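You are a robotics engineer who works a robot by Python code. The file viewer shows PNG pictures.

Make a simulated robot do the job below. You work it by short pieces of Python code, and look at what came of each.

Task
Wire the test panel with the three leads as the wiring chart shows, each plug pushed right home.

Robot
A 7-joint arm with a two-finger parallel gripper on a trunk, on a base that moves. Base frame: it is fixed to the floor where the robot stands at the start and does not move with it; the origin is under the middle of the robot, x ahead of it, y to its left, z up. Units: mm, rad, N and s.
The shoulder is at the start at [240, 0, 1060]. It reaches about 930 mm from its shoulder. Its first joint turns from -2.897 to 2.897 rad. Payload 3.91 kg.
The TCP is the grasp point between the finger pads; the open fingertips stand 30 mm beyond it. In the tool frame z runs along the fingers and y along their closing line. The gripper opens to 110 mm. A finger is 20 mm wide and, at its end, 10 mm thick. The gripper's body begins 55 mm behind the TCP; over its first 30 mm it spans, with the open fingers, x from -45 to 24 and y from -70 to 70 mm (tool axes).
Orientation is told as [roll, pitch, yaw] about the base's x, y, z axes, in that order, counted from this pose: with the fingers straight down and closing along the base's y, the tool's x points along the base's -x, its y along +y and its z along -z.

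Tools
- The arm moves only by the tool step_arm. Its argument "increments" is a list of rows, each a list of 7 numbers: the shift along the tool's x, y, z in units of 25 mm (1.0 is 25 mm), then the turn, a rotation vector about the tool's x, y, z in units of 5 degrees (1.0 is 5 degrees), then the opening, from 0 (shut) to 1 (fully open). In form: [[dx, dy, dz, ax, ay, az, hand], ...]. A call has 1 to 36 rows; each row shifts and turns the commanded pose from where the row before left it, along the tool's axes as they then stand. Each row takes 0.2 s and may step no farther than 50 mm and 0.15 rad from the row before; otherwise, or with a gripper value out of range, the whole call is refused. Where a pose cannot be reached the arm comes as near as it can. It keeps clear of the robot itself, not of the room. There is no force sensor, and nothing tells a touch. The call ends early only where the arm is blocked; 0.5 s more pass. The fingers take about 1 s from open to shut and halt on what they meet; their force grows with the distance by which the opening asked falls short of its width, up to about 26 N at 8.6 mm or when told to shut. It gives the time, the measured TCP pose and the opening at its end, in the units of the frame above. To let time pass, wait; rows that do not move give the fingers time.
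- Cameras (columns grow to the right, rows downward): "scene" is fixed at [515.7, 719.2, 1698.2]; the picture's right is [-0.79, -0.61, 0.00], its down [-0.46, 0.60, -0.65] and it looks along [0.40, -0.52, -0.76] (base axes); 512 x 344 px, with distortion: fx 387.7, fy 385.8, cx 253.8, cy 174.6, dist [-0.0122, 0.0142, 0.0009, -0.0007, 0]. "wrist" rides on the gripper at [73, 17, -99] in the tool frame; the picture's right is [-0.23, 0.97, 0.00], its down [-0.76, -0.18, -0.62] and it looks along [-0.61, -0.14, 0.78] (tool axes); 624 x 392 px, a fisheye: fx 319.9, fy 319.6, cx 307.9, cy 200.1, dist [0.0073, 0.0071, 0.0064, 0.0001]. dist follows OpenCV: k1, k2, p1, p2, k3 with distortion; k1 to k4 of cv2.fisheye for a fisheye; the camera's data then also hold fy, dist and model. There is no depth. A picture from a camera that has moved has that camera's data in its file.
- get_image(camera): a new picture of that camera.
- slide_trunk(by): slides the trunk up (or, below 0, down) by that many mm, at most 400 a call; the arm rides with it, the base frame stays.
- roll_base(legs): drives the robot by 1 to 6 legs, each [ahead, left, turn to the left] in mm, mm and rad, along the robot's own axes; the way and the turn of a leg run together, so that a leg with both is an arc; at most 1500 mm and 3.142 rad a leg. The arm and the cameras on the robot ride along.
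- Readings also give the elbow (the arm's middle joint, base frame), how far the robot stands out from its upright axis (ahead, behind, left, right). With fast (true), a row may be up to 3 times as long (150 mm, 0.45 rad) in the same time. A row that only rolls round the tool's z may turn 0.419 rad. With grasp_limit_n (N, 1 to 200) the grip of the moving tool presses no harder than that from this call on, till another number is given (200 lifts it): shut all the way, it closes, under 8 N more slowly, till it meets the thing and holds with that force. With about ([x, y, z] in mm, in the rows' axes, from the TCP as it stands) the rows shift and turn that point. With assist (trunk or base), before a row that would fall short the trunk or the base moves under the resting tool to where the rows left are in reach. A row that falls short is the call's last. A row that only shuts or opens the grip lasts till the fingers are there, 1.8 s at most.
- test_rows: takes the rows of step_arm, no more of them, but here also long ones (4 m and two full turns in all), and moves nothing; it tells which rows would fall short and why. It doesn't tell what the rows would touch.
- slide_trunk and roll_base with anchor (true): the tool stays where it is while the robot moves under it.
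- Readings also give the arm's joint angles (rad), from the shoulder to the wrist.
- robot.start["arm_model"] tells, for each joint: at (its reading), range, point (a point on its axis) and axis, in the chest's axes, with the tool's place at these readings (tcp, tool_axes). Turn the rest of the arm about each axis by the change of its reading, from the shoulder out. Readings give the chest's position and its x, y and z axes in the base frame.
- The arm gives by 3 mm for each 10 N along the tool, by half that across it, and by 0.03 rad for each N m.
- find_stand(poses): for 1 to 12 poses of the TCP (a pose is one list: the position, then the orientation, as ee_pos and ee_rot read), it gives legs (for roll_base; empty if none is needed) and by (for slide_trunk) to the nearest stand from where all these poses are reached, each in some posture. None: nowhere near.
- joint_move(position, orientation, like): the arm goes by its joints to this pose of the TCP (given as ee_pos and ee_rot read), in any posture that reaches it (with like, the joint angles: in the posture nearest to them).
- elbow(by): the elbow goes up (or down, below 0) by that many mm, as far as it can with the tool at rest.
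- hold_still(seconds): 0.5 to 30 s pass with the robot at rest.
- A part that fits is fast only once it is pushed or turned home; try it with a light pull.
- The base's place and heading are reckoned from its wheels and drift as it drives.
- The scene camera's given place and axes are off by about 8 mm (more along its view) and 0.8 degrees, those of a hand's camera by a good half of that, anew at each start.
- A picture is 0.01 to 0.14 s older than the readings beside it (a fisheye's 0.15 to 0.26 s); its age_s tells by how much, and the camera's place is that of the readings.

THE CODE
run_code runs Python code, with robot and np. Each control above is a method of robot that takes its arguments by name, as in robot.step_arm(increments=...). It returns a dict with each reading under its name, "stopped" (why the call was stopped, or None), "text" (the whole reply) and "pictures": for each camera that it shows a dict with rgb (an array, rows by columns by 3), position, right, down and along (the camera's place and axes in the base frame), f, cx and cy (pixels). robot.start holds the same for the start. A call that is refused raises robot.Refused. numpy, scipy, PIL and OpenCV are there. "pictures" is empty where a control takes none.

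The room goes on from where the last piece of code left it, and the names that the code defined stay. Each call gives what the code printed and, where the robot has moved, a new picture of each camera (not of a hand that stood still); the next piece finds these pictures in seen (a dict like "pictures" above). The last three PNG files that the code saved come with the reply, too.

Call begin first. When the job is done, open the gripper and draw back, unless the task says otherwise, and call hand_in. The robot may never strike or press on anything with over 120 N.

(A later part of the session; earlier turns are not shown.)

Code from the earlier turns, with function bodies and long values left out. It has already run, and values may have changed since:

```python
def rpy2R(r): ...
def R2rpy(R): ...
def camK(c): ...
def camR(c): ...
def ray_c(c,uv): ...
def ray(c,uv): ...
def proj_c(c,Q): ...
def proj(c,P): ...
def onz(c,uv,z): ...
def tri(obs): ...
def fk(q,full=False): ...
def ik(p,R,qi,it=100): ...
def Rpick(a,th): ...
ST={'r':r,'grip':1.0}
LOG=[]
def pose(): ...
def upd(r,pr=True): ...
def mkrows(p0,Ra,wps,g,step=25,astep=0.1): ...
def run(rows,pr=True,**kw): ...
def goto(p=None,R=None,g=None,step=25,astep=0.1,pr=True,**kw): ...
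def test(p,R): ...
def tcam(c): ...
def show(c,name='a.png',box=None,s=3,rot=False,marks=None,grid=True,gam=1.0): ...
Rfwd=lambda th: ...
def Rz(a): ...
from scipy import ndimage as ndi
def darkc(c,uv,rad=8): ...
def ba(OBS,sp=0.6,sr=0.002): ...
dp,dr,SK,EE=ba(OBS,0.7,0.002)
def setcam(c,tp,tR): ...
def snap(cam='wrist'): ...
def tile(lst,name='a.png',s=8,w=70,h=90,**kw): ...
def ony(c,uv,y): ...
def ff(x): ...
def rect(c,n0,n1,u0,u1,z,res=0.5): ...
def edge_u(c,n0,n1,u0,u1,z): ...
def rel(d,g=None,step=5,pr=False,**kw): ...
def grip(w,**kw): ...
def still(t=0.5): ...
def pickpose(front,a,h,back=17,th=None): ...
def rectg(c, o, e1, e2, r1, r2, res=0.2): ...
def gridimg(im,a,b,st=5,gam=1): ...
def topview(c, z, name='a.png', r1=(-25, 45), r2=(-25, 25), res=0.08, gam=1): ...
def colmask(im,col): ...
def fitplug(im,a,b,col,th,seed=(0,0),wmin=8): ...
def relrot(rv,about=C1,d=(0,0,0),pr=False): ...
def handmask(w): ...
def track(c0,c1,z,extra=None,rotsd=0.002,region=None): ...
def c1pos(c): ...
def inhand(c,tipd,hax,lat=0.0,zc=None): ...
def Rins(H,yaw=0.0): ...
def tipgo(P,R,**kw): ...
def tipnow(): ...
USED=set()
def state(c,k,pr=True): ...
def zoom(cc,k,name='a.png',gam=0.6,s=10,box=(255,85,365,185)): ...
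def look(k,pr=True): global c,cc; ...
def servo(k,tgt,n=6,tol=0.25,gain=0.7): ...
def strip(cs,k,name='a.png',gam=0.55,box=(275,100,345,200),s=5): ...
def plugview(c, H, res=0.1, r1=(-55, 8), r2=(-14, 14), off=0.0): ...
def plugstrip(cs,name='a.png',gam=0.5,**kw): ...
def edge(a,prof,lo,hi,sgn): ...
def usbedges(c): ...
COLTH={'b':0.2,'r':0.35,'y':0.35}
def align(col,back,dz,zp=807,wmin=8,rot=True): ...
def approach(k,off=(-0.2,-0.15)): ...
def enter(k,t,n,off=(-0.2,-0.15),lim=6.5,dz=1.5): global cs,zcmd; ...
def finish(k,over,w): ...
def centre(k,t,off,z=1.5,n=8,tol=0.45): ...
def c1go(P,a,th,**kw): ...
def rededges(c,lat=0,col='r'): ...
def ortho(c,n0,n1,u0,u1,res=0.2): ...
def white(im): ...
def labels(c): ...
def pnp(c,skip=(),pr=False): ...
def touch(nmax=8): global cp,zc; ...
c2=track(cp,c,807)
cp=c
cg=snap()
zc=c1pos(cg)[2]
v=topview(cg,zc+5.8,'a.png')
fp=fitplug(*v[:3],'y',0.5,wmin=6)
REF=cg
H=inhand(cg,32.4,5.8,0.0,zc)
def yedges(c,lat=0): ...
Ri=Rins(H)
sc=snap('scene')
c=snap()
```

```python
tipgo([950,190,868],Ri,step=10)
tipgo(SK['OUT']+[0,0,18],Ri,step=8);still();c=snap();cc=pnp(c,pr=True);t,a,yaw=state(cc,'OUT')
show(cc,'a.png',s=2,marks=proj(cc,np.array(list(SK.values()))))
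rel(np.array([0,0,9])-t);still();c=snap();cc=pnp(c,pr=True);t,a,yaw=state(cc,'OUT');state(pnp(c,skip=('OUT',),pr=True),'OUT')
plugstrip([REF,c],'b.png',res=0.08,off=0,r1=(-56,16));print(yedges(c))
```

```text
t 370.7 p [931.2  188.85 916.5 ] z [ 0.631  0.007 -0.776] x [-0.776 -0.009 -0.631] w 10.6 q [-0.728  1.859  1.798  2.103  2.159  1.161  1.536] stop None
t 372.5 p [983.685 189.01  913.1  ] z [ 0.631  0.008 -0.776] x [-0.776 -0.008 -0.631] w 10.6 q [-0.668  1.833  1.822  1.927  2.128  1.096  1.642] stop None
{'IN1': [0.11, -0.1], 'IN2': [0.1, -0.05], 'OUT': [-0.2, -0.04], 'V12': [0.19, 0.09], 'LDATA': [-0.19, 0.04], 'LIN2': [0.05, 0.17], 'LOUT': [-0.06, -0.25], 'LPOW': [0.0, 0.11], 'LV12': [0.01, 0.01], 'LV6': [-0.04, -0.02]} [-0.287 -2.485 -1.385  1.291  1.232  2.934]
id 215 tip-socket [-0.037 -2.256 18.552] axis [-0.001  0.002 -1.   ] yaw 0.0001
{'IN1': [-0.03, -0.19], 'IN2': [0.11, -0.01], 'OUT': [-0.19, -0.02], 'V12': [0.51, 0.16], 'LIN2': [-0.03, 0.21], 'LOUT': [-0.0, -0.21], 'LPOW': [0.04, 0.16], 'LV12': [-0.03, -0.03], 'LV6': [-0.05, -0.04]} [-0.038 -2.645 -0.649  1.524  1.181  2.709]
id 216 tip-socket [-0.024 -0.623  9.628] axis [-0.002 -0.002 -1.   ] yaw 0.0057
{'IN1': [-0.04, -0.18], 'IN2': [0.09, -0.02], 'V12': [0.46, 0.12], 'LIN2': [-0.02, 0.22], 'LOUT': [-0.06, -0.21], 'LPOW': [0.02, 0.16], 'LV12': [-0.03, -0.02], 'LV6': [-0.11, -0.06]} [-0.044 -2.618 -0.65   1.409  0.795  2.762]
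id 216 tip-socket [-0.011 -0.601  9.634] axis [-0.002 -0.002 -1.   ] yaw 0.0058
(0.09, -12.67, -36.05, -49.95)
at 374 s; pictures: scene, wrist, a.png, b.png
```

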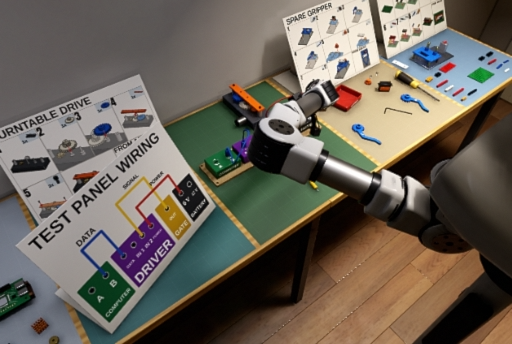

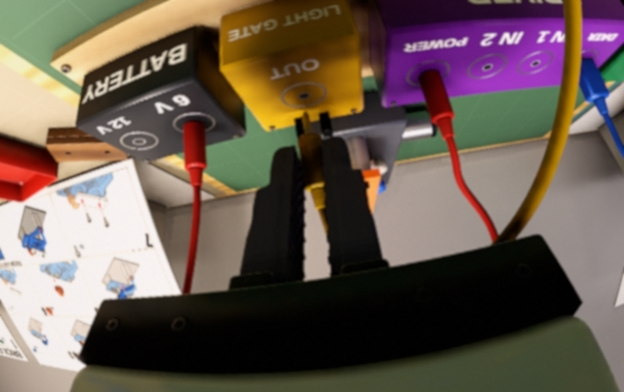

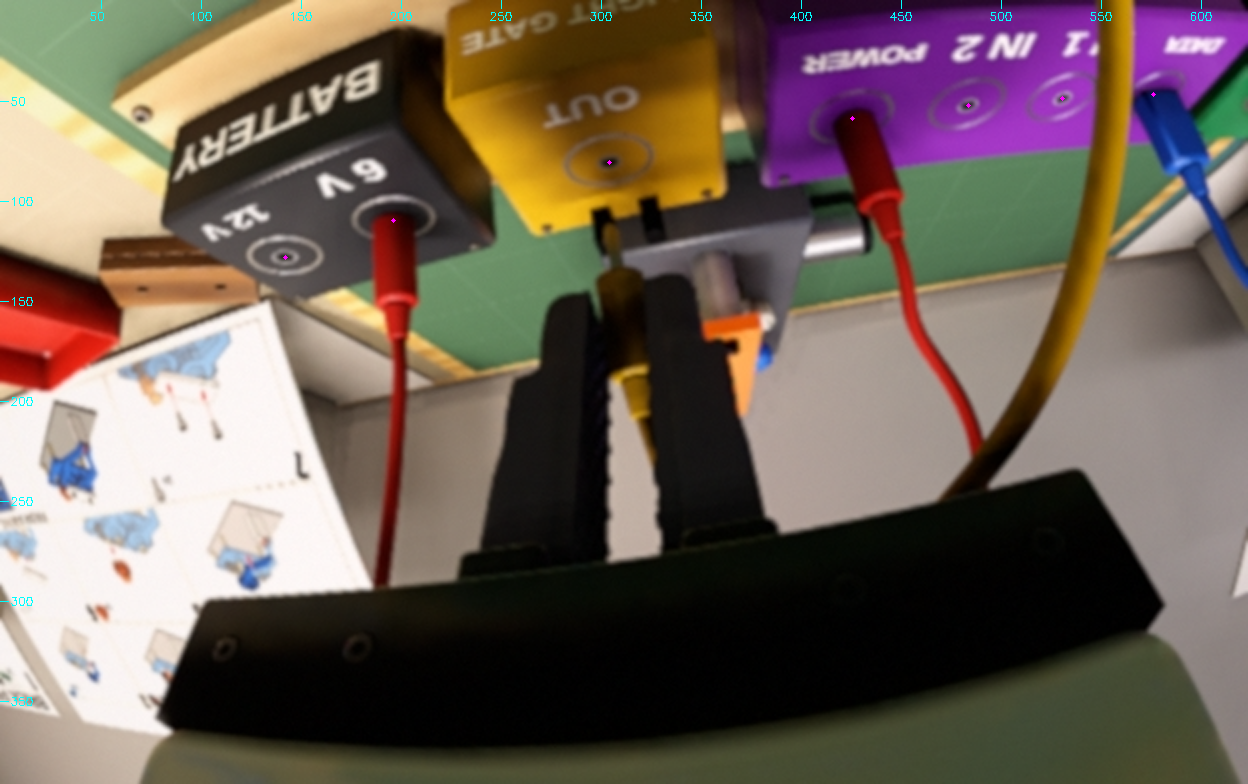

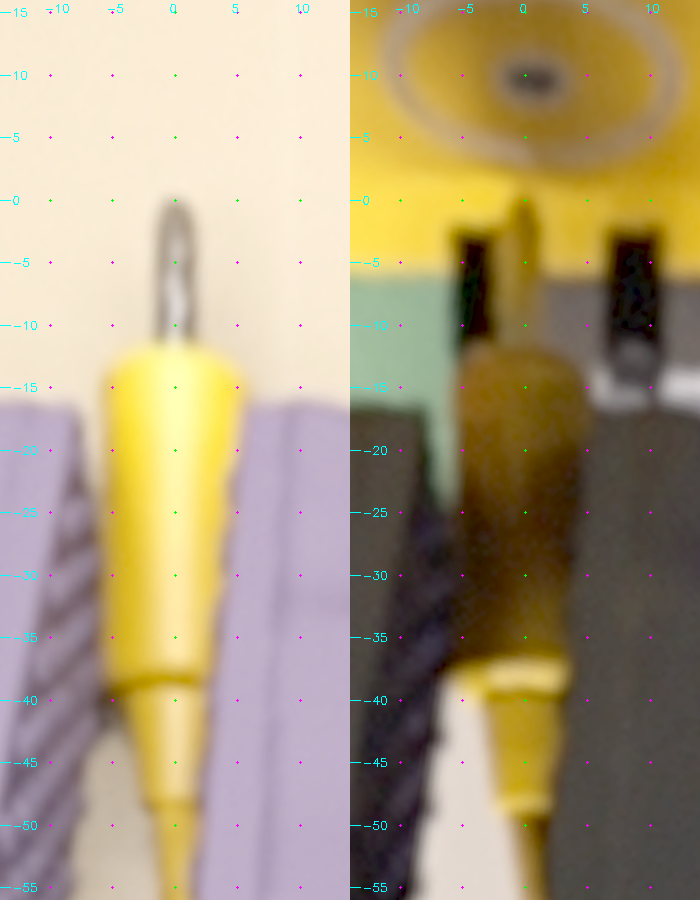

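```python
off=(-0.2,0.25)
t=look('OUT')[0]
for z in (6,3.5,2):
    rel((np.array([off[0],off[1],z])-t)*[0.5,0.5,1]);t=look('OUT')[0]
t,ok=centre('OUT',t,off,tol=0.5);zcmd=t[2];cs=[cc]
if ok: t=enter('OUT',t,4,off=off,lim=2.0,dz=1.2)
plugstrip(cs[-4:],res=0.08,off=0,r1=(-54,12),r2=(-14,14))
```

```text
id 217 tip-socket [-0.034 -0.593  9.676] axis [-0.002 -0.002 -1.   ] yaw 0.0055
id 218 tip-socket [-0.93  -0.011  5.447] axis [-0.005 -0.001 -1.   ] yaw 0.0062
id 219 tip-socket [-0.063 -0.625  3.546] axis [-0.002 -0.001 -1.   ] yaw 0.0064
id 220 tip-socket [-1.013 -0.008  1.45 ] axis [-0.004 -0.001 -1.   ] yaw 0.0051
id 221 tip-socket [0.513 0.204 1.504] axis [-0.004 -0.001 -1.   ] yaw 0.0063
id 222 tip-socket [0.472 0.199 1.506] axis [-0.004 -0.001 -1.   ] yaw 0.0062
id 223 tip-socket [-0.36   0.866  2.578] axis [-0.002 -0.001 -1.   ] yaw 0.006
id 224 tip-socket [-1.057 -0.038  1.47 ] axis [-0.004 -0.001 -1.   ] yaw 0.0056
id 225 tip-socket [-0.201 -0.63   1.503] axis [-0.003 -0.001 -1.   ] yaw 0.0064
id 226 tip-socket [-0.165  0.931  1.364] axis [-0.004 -0.001 -1.   ] yaw 0.0059
id 227 tip-socket [-0.183  0.893  1.384] axis [-0.004 -0.001 -1.   ] yaw 0.0055
id 228 tip-socket [ 0.021 -0.57   1.408] axis [-0.003 -0.001 -1.   ] yaw 0.0063
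at 385 s; pictures: scene, wrist, a.png
```

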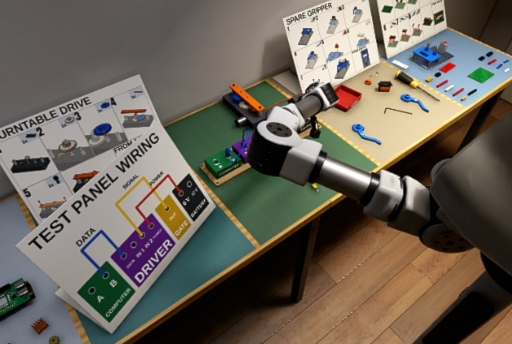

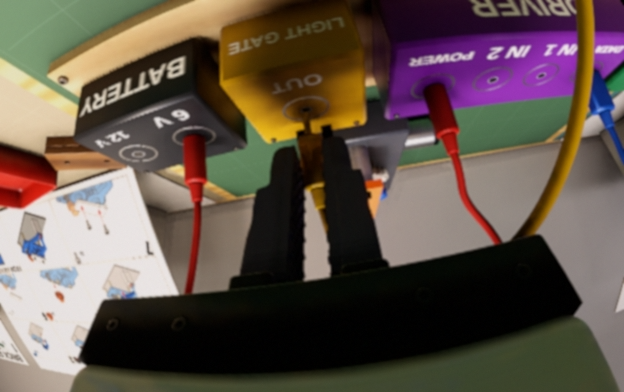

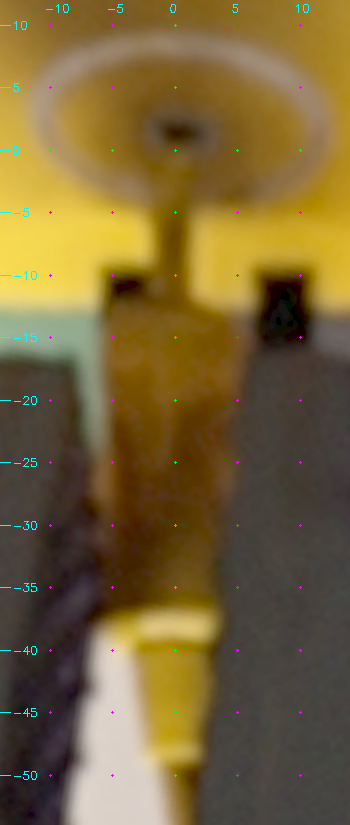

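```python
t=enter('OUT',t,4,off=off,lim=2.0,dz=1.2)
plugstrip(cs[-4:],res=0.08,off=0,r1=(-54,12),r2=(-14,14))
```

```text
id 229 tip-socket [-0.931  0.072  0.382] axis [-0.004 -0.001 -1.   ] yaw 0.0051
   over 0.2 ['IN1', 'IN2', 'V12', 'LIN1', 'LIN2', 'LOUT', 'LPOW', 'LV12', 'LV6']
id 230 tip-socket [-0.869  0.12  -0.013] axis [-0.003 -0.001 -1.   ] yaw 0.0054
   over 1.0 ['IN1', 'IN2', 'V12', 'LIN1', 'LIN2', 'LOUT', 'LPOW', 'LV12', 'LV6']
id 231 tip-socket [-1.006  0.307 -0.259] axis [-0.001 -0.003 -1.   ] yaw 0.0041
   over 1.9 ['IN1', 'IN2', 'V12', 'LIN1', 'LIN2', 'LOUT', 'LPOW', 'LV12', 'LV6']
id 232 tip-socket [-1.061  0.341 -0.326] axis [-0.002 -0.002 -1.   ] yaw 0.0047
   over 3.1 ['IN1', 'IN2', 'V12', 'LIN1', 'LIN2', 'LOUT', 'LPOW', 'LV12', 'LV6']
at 389 s; pictures: scene, wrist, a.png
```

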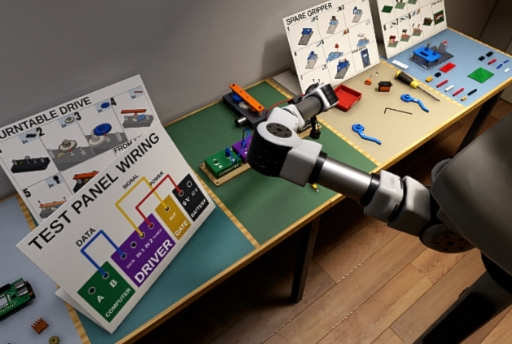

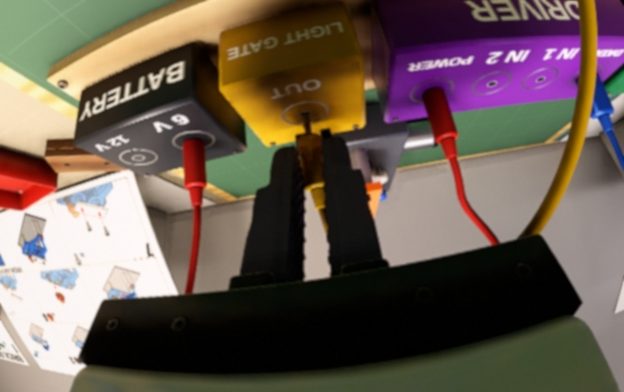

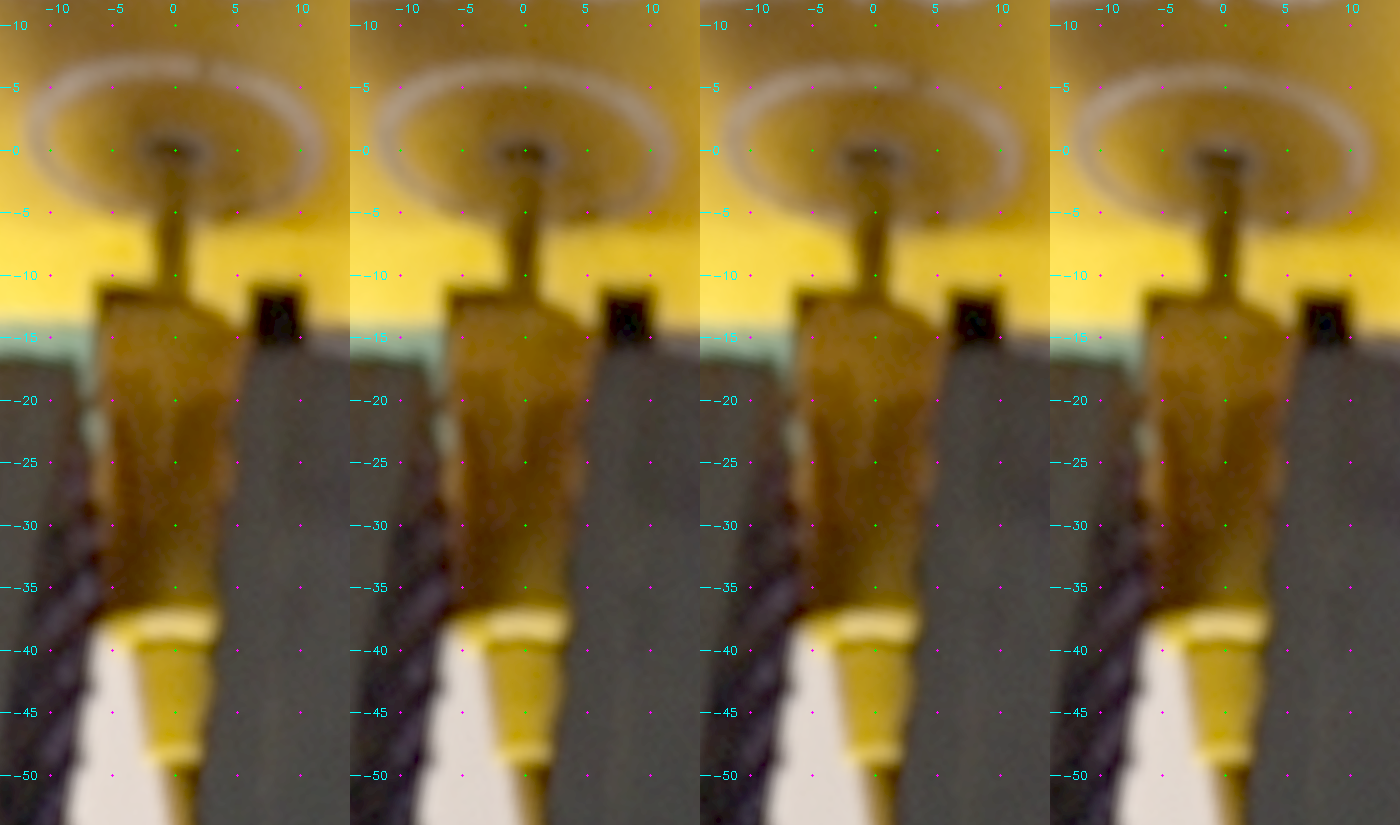

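```python
rel([0,0,3.3],step=2);zcmd+=3.3;t=look('OUT')[0]
rel([0.7,0,0]);t=look('OUT')[0]
t=enter('OUT',t,3,off=(0.1,0.25),lim=2.0,dz=1.1)
plugstrip(cs[-4:],res=0.08,off=0,r1=(-54,12),r2=(-14,14))
```

```text
id 233 tip-socket [-0.266 -0.486  0.895] axis [-0.005 -0.001 -1.   ] yaw 0.006
id 234 tip-socket [-0.396 -0.376  0.872] axis [-0.003 -0.001 -1.   ] yaw 0.0062
id 235 tip-socket [-0.324 -0.375  0.624] axis [-0.001 -0.003 -1.   ] yaw 0.0046
   over 1.8 ['IN1', 'IN2', 'V12', 'LIN1', 'LIN2', 'LOUT', 'LPOW', 'LV12', 'LV6']
id 236 tip-socket [-0.308 -0.309  0.536] axis [ 0.002 -0.003 -1.   ] yaw 0.0043
   over 2.8 ['IN1', 'IN2', 'V12', 'LIN1', 'LIN2', 'LOUT', 'LPOW', 'LV12', 'LV6']
at 393 s; pictures: scene, wrist, a.png
```

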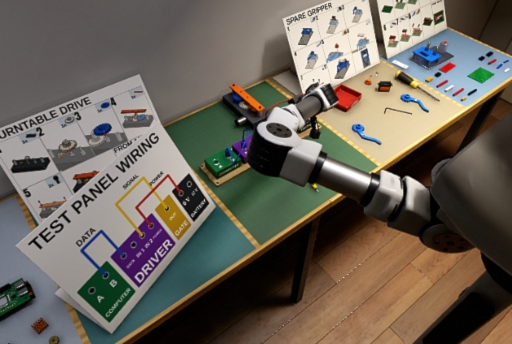

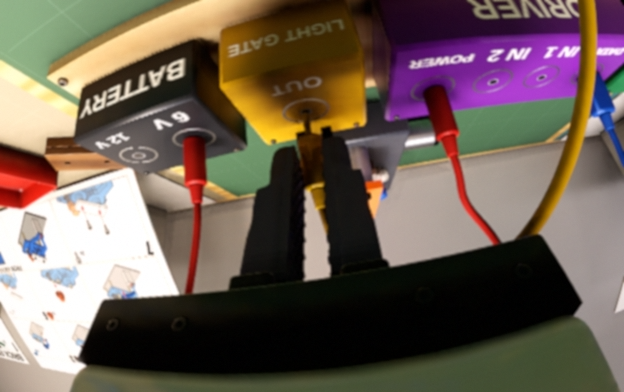

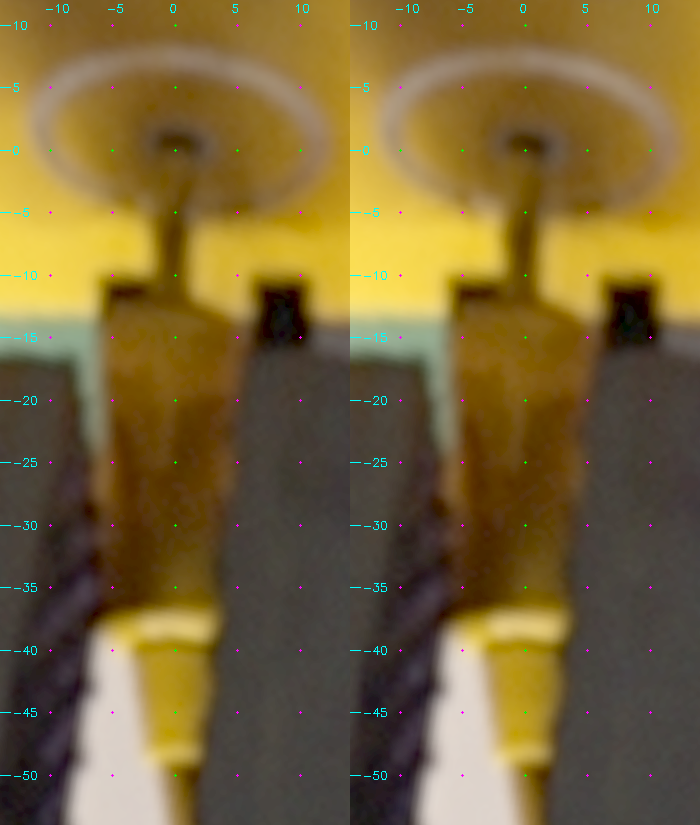

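```python
rel([0,0,4.0],step=2);t=look('OUT')[0]
rel([-2.0,0.3,0]);t=look('OUT')[0]
off=(-1.7,0.3)
t,ok=centre('OUT',t,off,z=1.6,n=5,tol=0.55);zcmd=t[2]
t=enter('OUT',t,4,off=off,lim=2.0,dz=1.2)
plugstrip(cs[-4:],res=0.08,off=0,r1=(-54,12),r2=(-14,14))
```

```text
id 237 tip-socket [-0.234  0.728  0.759] axis [-0.004 -0.002 -1.   ] yaw 0.0055
id 238 tip-socket [-1.125  1.452  1.112] axis [-0.004 -0.002 -1.   ] yaw 0.0049
id 239 tip-socket [-1.704  0.624  1.161] axis [-0.003 -0.001 -1.   ] yaw 0.0058
id 240 tip-socket [-1.687  0.623  1.122] axis [-0.003 -0.001 -1.   ] yaw 0.0058
   over 1.2 ['IN1', 'IN2', 'V12', 'LIN1', 'LIN2', 'LOUT', 'LPOW', 'LV12', 'LV6']
id 241 tip-socket [-1.905  0.658 -0.888] axis [-0.003 -0.001 -1.   ] yaw 0.0057
   over 0.4 ['IN1', 'IN2', 'V12', 'LIN1', 'LIN2', 'LOUT', 'LPOW', 'LV12', 'LV6']
id 242 tip-socket [-1.912  0.597 -1.42 ] axis [-0.     0.001 -1.   ] yaw 0.0073
   over 1.0 ['IN1', 'IN2', 'V12', 'LIN1', 'LIN2', 'LOUT', 'LPOW', 'LV12', 'LV6']
id 243 tip-socket [-1.908  0.601 -2.635] axis [ 0.001 -0.    -1.   ] yaw 0.0059
   over 1.0 ['IN1', 'IN2', 'V12', 'LIN1', 'LIN2', 'LOUT', 'LPOW', 'LV12', 'LV6']
at 400 s; pictures: scene, wrist, a.png
```

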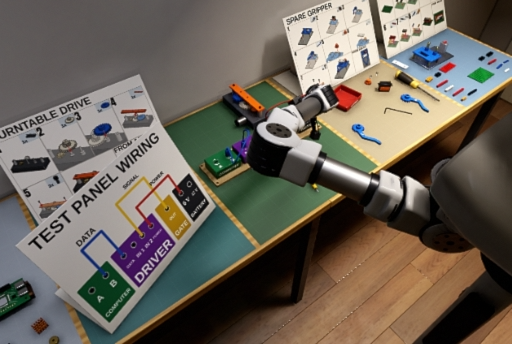

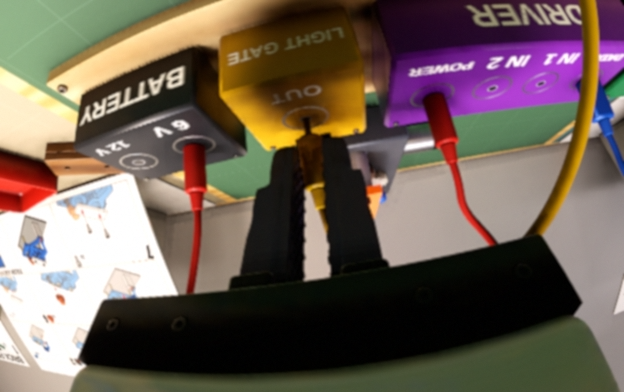

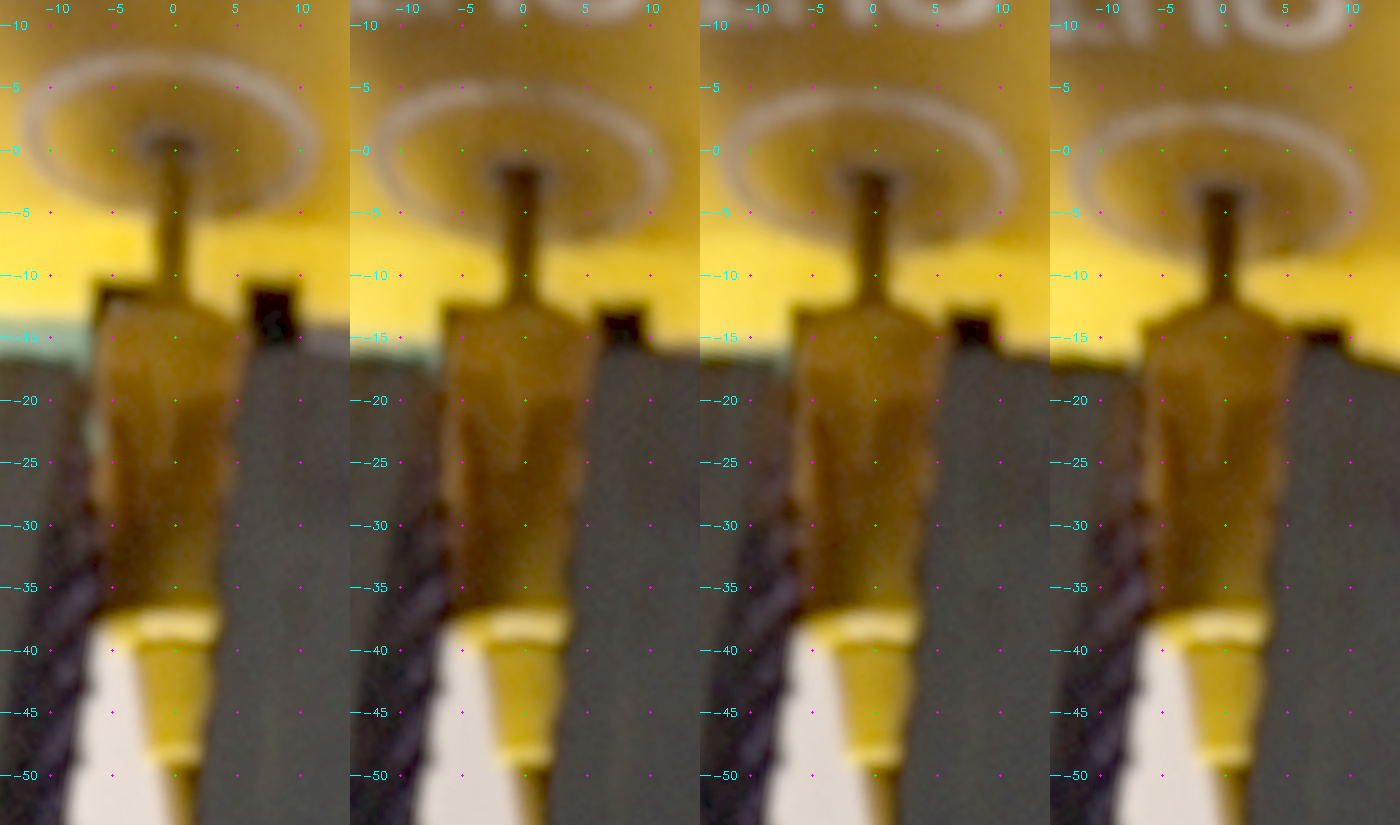

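```python
def enter(k,t,n,off=(-0.2,-0.15),lim=6.5,dz=1.5):
    global zcmd,cs
    cs=[]
    for i in range(n):
        e=(np.array(off)-t[:2])*(0.4 if t[2]>1.3 else 0)
        rel([e[0],e[1],-dz]);zcmd-=dz;t,a,yaw=look(k);cs.append(cc);print('   over',round(t[2]-zcmd,1),len(cc['fit']))
        if t[2]-zcmd>lim: break
    return t
t=enter('OUT',t,14,lim=7.0)
plugstrip(cs[-4:],res=0.08,off=0,r1=(-54,8),r2=(-14,14))
```

```text
id 244 tip-socket [-1.907  0.601 -3.206] axis [ 0.002 -0.001 -1.   ] yaw 0.0055
   over 1.9 9
id 245 tip-socket [-1.945  0.582 -5.214] axis [-0.002 -0.    -1.   ] yaw 0.0057
   over 1.4 9
id 246 tip-socket [-1.902  0.568 -6.25 ] axis [ 0.002 -0.    -1.   ] yaw 0.0059
   over 1.9 9
id 247 tip-socket [-1.925  0.591 -6.878] axis [ 0.002  0.    -1.   ] yaw 0.0058
   over 2.8 8
id 248 tip-socket [-1.9    0.586 -7.525] axis [ 0.001  0.002 -1.   ] yaw 0.0067
   over 3.6 8
id 249 tip-socket [-1.902  0.546 -8.047] axis [ 0.005  0.001 -1.   ] yaw 0.006
   over 4.6 8
id 250 tip-socket [-1.903  0.456 -8.75 ] axis [ 0.002  0.003 -1.   ] yaw 0.0073
   over 5.4 8
id 251 tip-socket [ -1.889   0.381 -11.154] axis [ 0.002  0.003 -1.   ] yaw 0.007
   over 4.5 8
id 252 tip-socket [ -1.969   0.345 -12.564] axis [ 0.001  0.003 -1.   ] yaw 0.0073
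   over 4.6 7
id 253 tip-socket [ -1.923   0.345 -13.123] axis [ 0.009  0.001 -1.   ] yaw 0.0061
   over 5.5 8
id 254 tip-socket [ -1.865   0.347 -13.177] axis [ 0.01   0.002 -1.   ] yaw 0.0075
   over 7.0 8
id 255 tip-socket [ -1.918   0.238 -13.347] axis [ 0.009  0.003 -1.   ] yaw 0.0076
   over 8.3 7
at 411 s; pictures: scene, wrist, a.png
```

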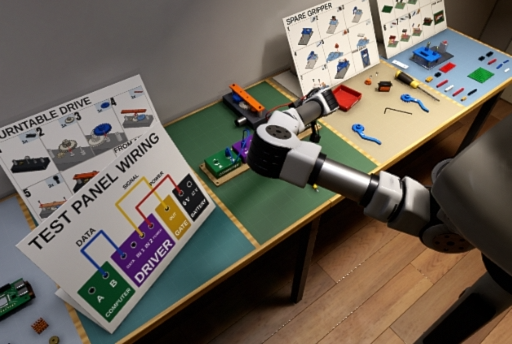

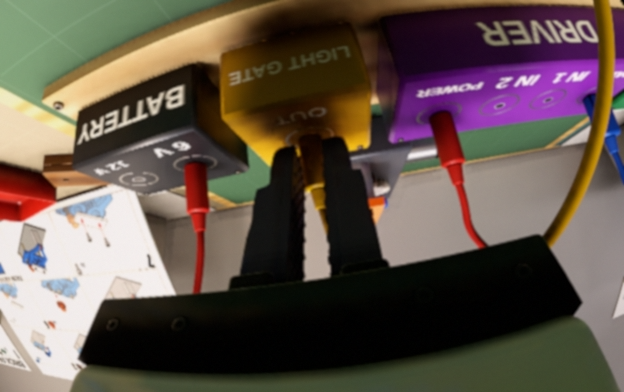

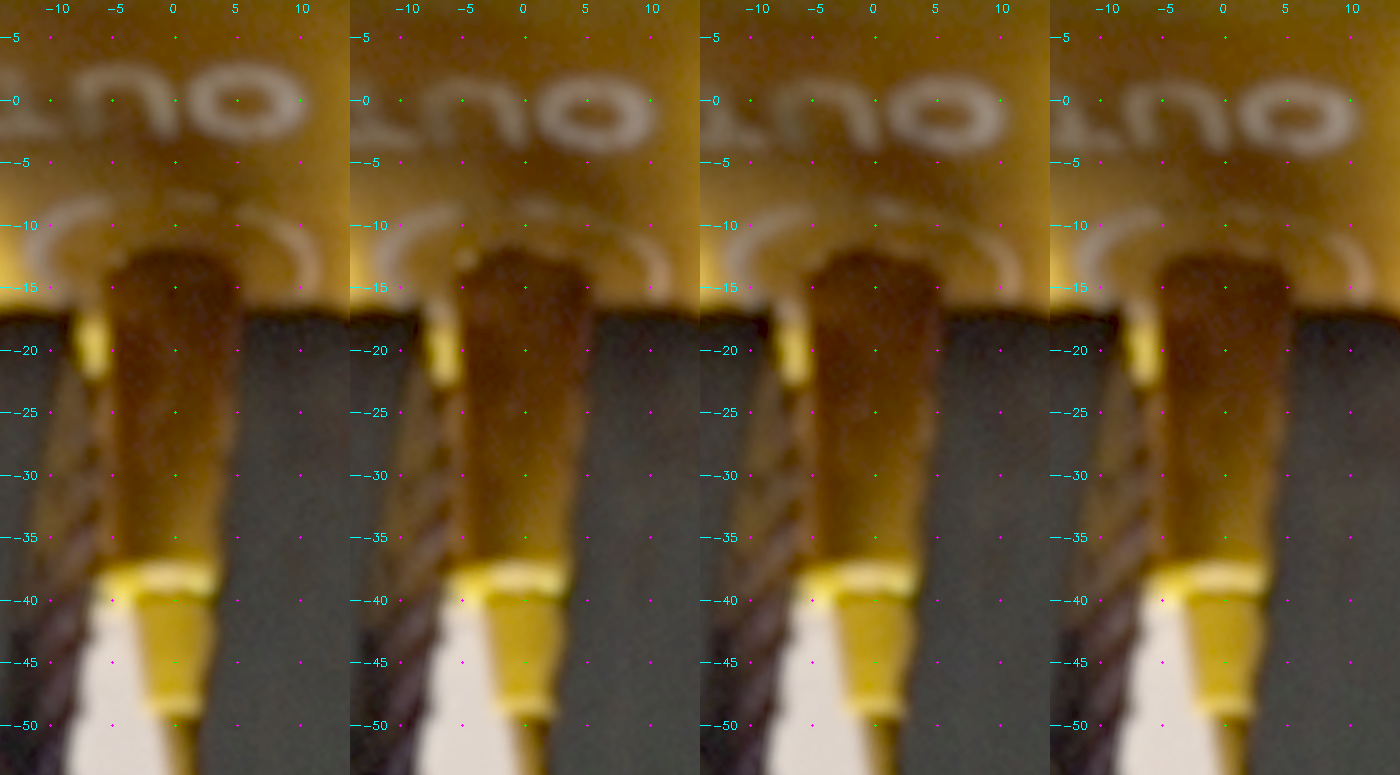

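```python
def finish(k,over,w):
    rel([0,0,over],step=2);look(k);c1=cc
    rel([0,0,1.5],step=2);look(k);c2=cc
    rel([0,0,-7.5],step=2);look(k);c3=cc
    rel([0,0,5.7],step=2);look(k)
    grip(w);still();c4=snap();USED.add(k)
    plugstrip([c1,c2,c3,c4],res=0.08,off=0,r1=(-55,6),r2=(-14,14))
finish('OUT',8.0,22)
rel([-30,0,8],step=8);rel([-35,-35,12],step=8);still();c=snap();show(c,'b.png',s=2,rot=True)
```

```text
id 256 tip-socket [ -1.993   0.25  -13.298] axis [-0.006 -0.    -1.   ] yaw 0.0046
id 257 tip-socket [ -1.983   0.274 -13.305] axis [-0.008 -0.001 -1.   ] yaw 0.0059
id 258 tip-socket [ -1.885   0.259 -13.342] axis [ 0.008  0.    -1.   ] yaw 0.0067
id 259 tip-socket [ -1.944   0.297 -13.26 ] axis [ 0. -0. -1.] yaw 0.0063
t 416.8 p [981.184 190.478 879.6  ] z [ 0.633  0.01  -0.774] x [-0.774 -0.015 -0.633] w 22.6 q [-0.665  1.768  1.869  1.927  2.222  1.091  1.599] stop None
at 421 s; pictures: scene, wrist, a.png, b.png
```

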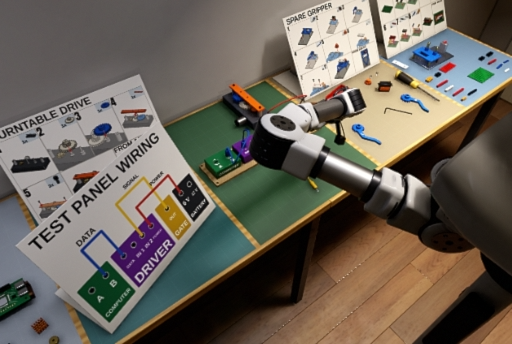

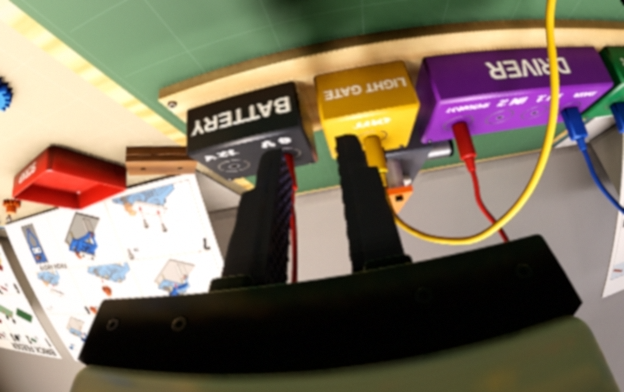

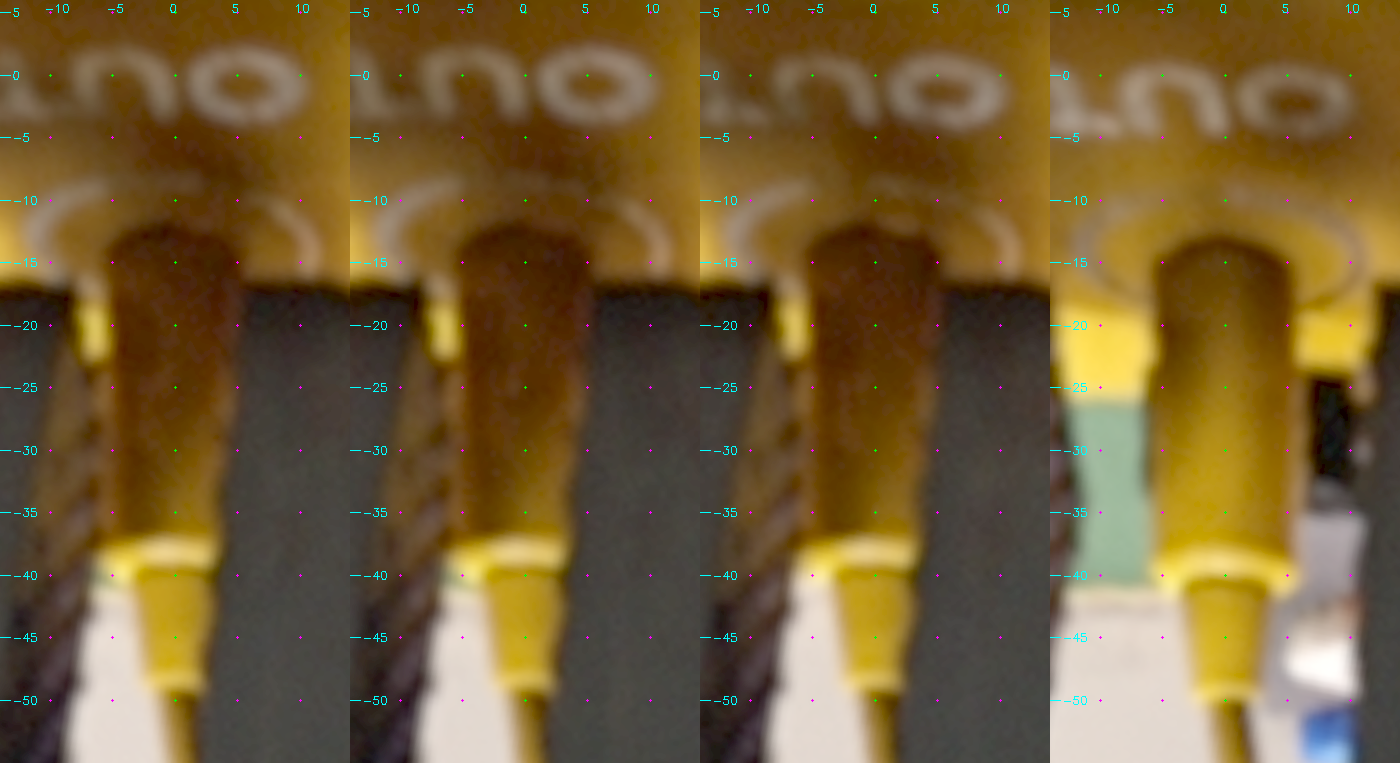

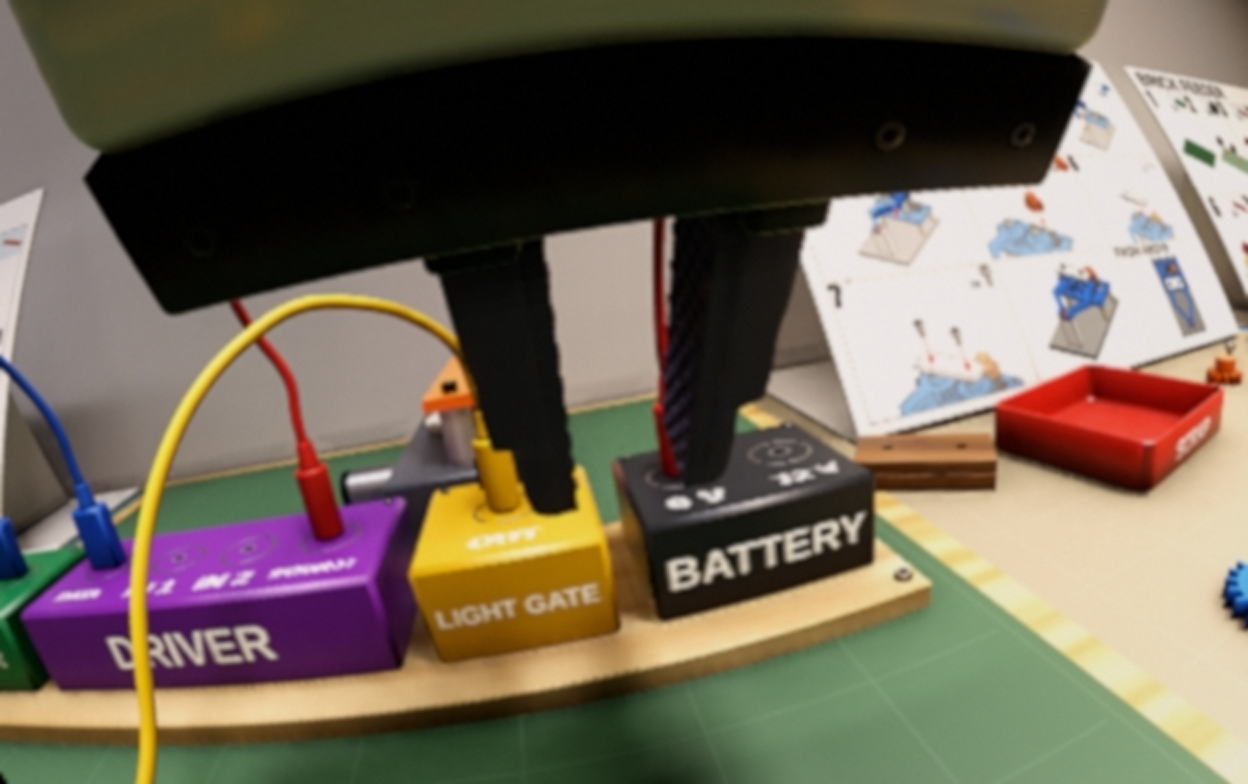

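```python
rel([-50,-20,50],step=15)
goto([770,170,990],Rfwd(0.1),g=32/110);goto([775,205,915],Rpick([-1,0.0],0.4));still();c=snap();print(c['id']);show(c,'a.png',s=2)
```

```text
t 424.0 p [770.584 169.26  990.2  ] z [ 0.095 -0.002 -0.995] x [-0.995  0.004 -0.095] w 32.5 q [-0.791  1.881  1.436  2.208  1.335  1.477  1.712] stop None
t 425.5 p [774.267 206.514 914.9  ] z [-0.391 -0.005 -0.92 ] x [-0.92  -0.004  0.391] w 32.5 q [-0.757  1.686  1.635  1.941  1.115  1.627  1.972] stop None
262
at 426 s; pictures: scene, wrist, a.png
```

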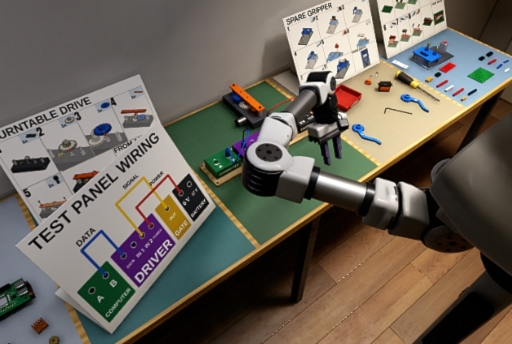

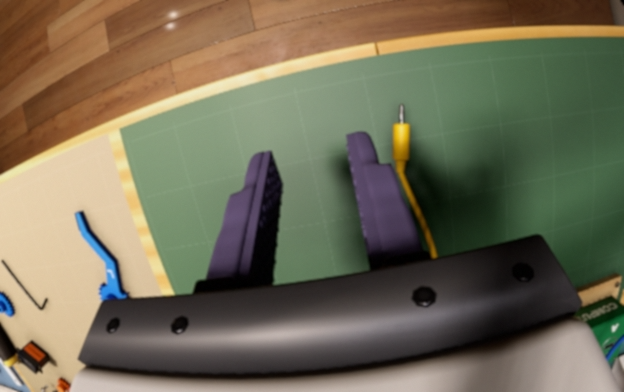

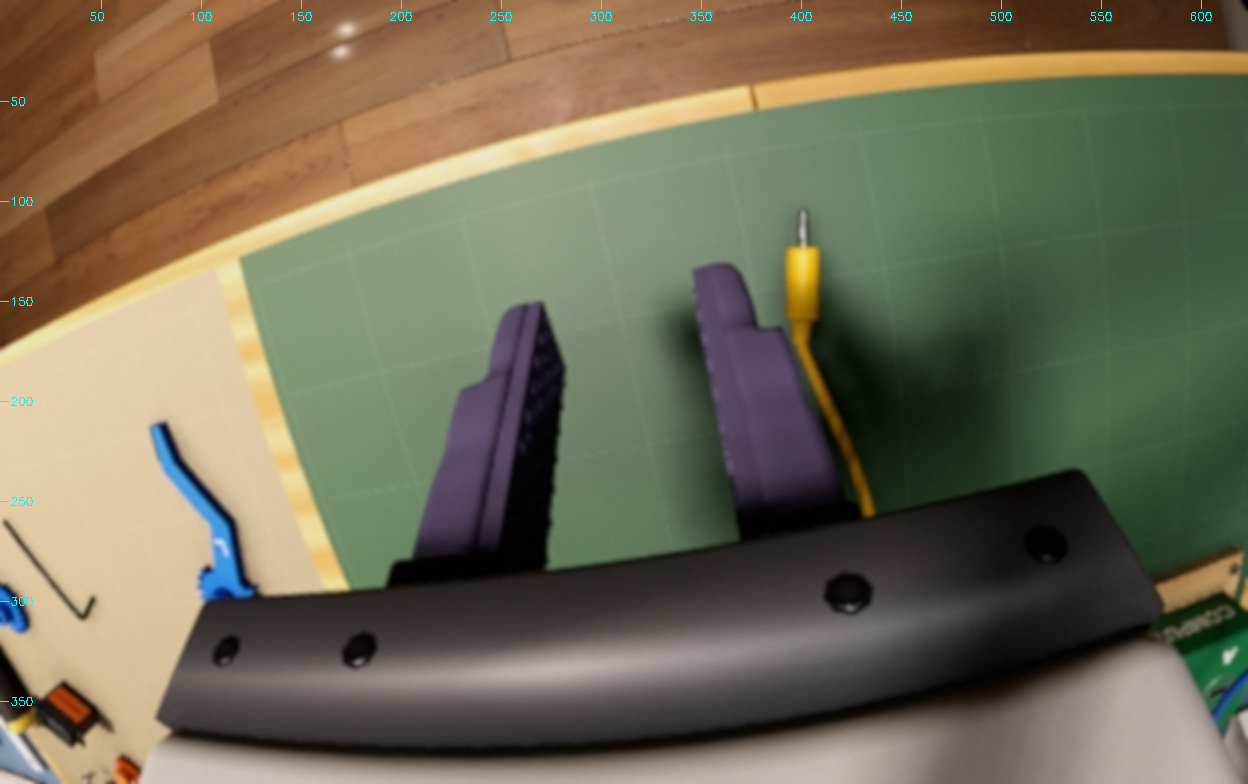

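```python
P=onz(c,[(401,124),(400.5,159.5)],807.8);a=P[0]-P[1];print(P,np.degrees(np.arctan2(a[1],a[0])))
p,R=pickpose(P[0],a,25,th=0.78)
test(p,R)
goto(p+[0,0,30],R,step=15);goto(p,R,step=10)
still();c=snap();v=topview(c,807.8);print(v[6],fitplug(*v[:3],'y',0.5),ST['r']['joint angles'])
sc=snap('scene');show(sc,'b.png',box=(200,60,450,240),s=5)
```

```text
[[760.009 265.106 807.8  ]
 [785.086 260.531 807.8  ]] 169.66076484349745
every row is in reach
t 427.5 p [791.524 258.476 883.3  ] z [-0.692  0.126 -0.711] x [-0.7    0.127  0.703] w 32.5 q [-0.637  1.728  1.902  1.639  0.899  1.815  2.398] stop None
t 428.4 p [790.302 258.022 853.9  ] z [-0.693  0.126 -0.71 ] x [-0.698  0.126  0.705] w 32.5 q [-0.625  1.681  1.95   1.623  0.944  1.777  2.414] stop None
25.65885787280365 {'front': array([ 7.255, -0.22 ]), 'cen': array([-4.507, -0.771]), 'ang': np.float64(2.6834290566538868), 'L': np.float64(25.219798586984247), 'W': np.float64(13.192799999999437)} [-0.625, 1.682, 1.948, 1.625, 0.944, 1.775, 2.414]
at 429 s; pictures: scene, wrist, a.png, b.png
```

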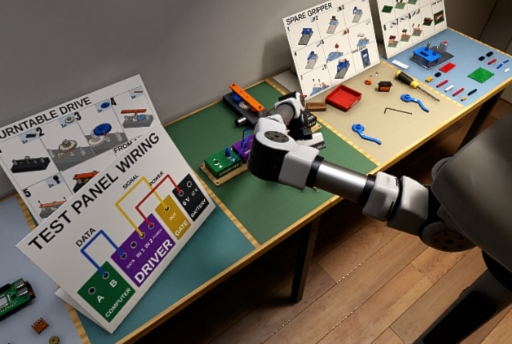

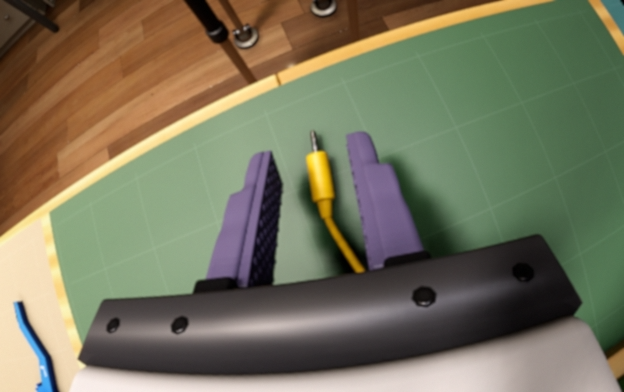

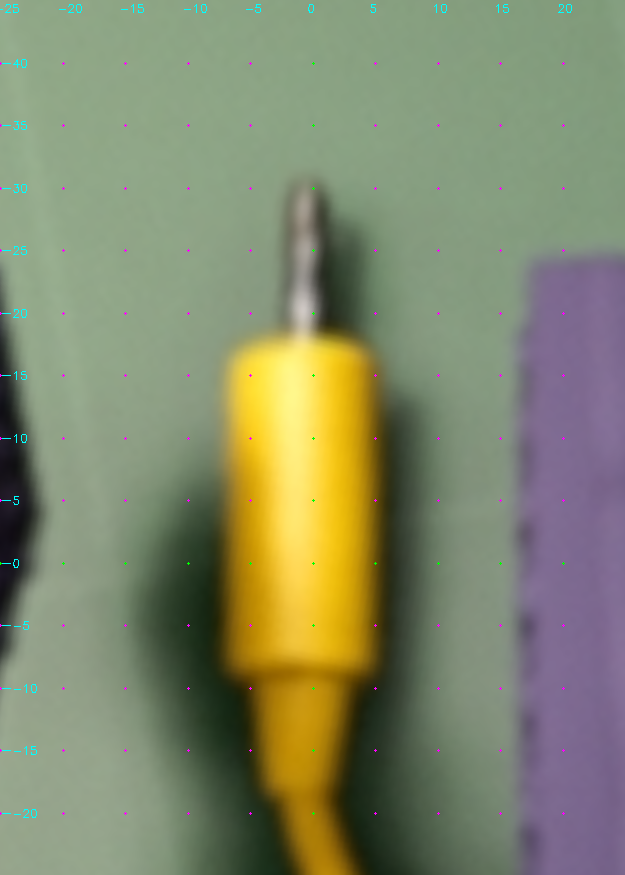

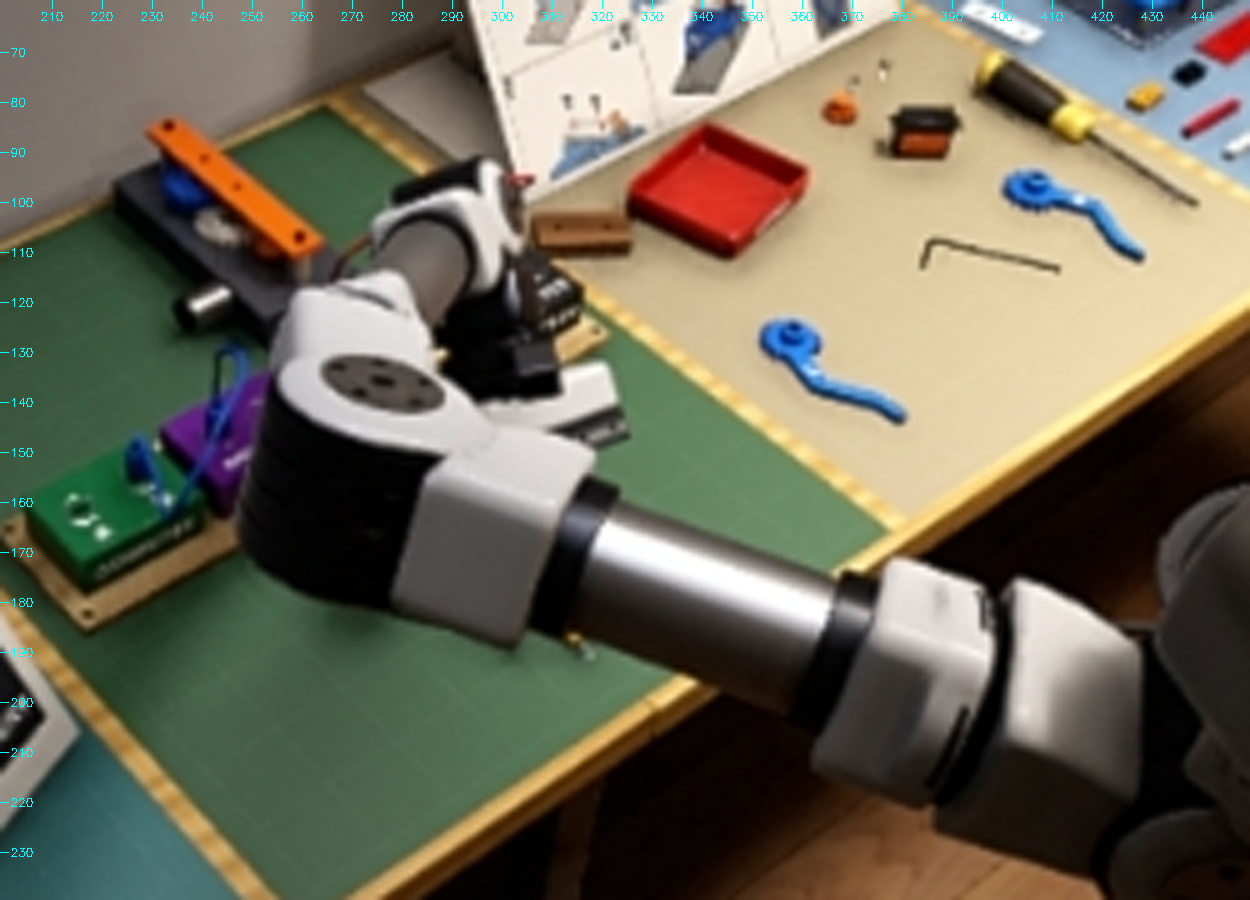

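```python
def colmask(im,col):
    f=im.astype(float);r,g,b=f[...,0],f[...,1],f[...,2]
    return (r-0.5*g-0.5*b)/(r+25)
COLTH['y']=0.15
fp=fitplug(*v[:3],'y',0.15);print(fp)
assert abs(fp['front'][0]-18.5)<1.5 and abs(fp['ang'])<3
align('y',19.7,lambda h:11-h,zp=807.8)
still();c=snap();v=topview(c,807.8,None);fp=fitplug(*v[:3],'y',0.15);assert abs(fp['front'][0]-19.7)<3 and abs(fp['ang'])<3,fp
align('y',19.7,lambda h:4-h,zp=807.8)
touch()
c=snap();v=topview(c,c1pos(c)[2]+5.8);fp=fitplug(*v[:3],'y',0.15);print(fp,c1pos(c))
```

```text
{'front': array([18.868, -0.499]), 'cen': array([ 0.723, -0.762]), 'ang': np.float64(0.8303713076149316), 'L': np.float64(38.750715015568915), 'W': np.float64(13.82399999999941)}
h 25.7 {'front': array([18.787, -0.548]), 'cen': array([ 0.809, -0.795]), 'ang': np.float64(0.7889420577357792), 'L': np.float64(38.43050730148634), 'W': np.float64(13.83839999999941)}
h 10.6 {'front': array([20.359,  0.577]), 'cen': array([2.016, 0.585]), 'ang': np.float64(-0.025788607528135814), 'L': np.float64(39.11934789902934), 'W': np.float64(13.954399999999405)}
 read 804.5 vis 805.06 lag 0.7 (19, 0.036)
 read 803.6 vis 804.20 lag 1.2 (19, 0.079)
 read 802.9 vis 804.22 lag 2.5 (19, 0.087)
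 read 802.6 vis 804.15 lag 3.7 (21, 0.069)
eased 1.5324012727337504
{'front': array([18.916,  0.813]), 'cen': array([0.896, 0.855]), 'ang': np.float64(-0.1334892317533619), 'L': np.float64(38.396727219356166), 'W': np.float64(13.324799999999431)} [776.541 259.989 803.102]
at 438 s; pictures: scene, wrist, a.png
```

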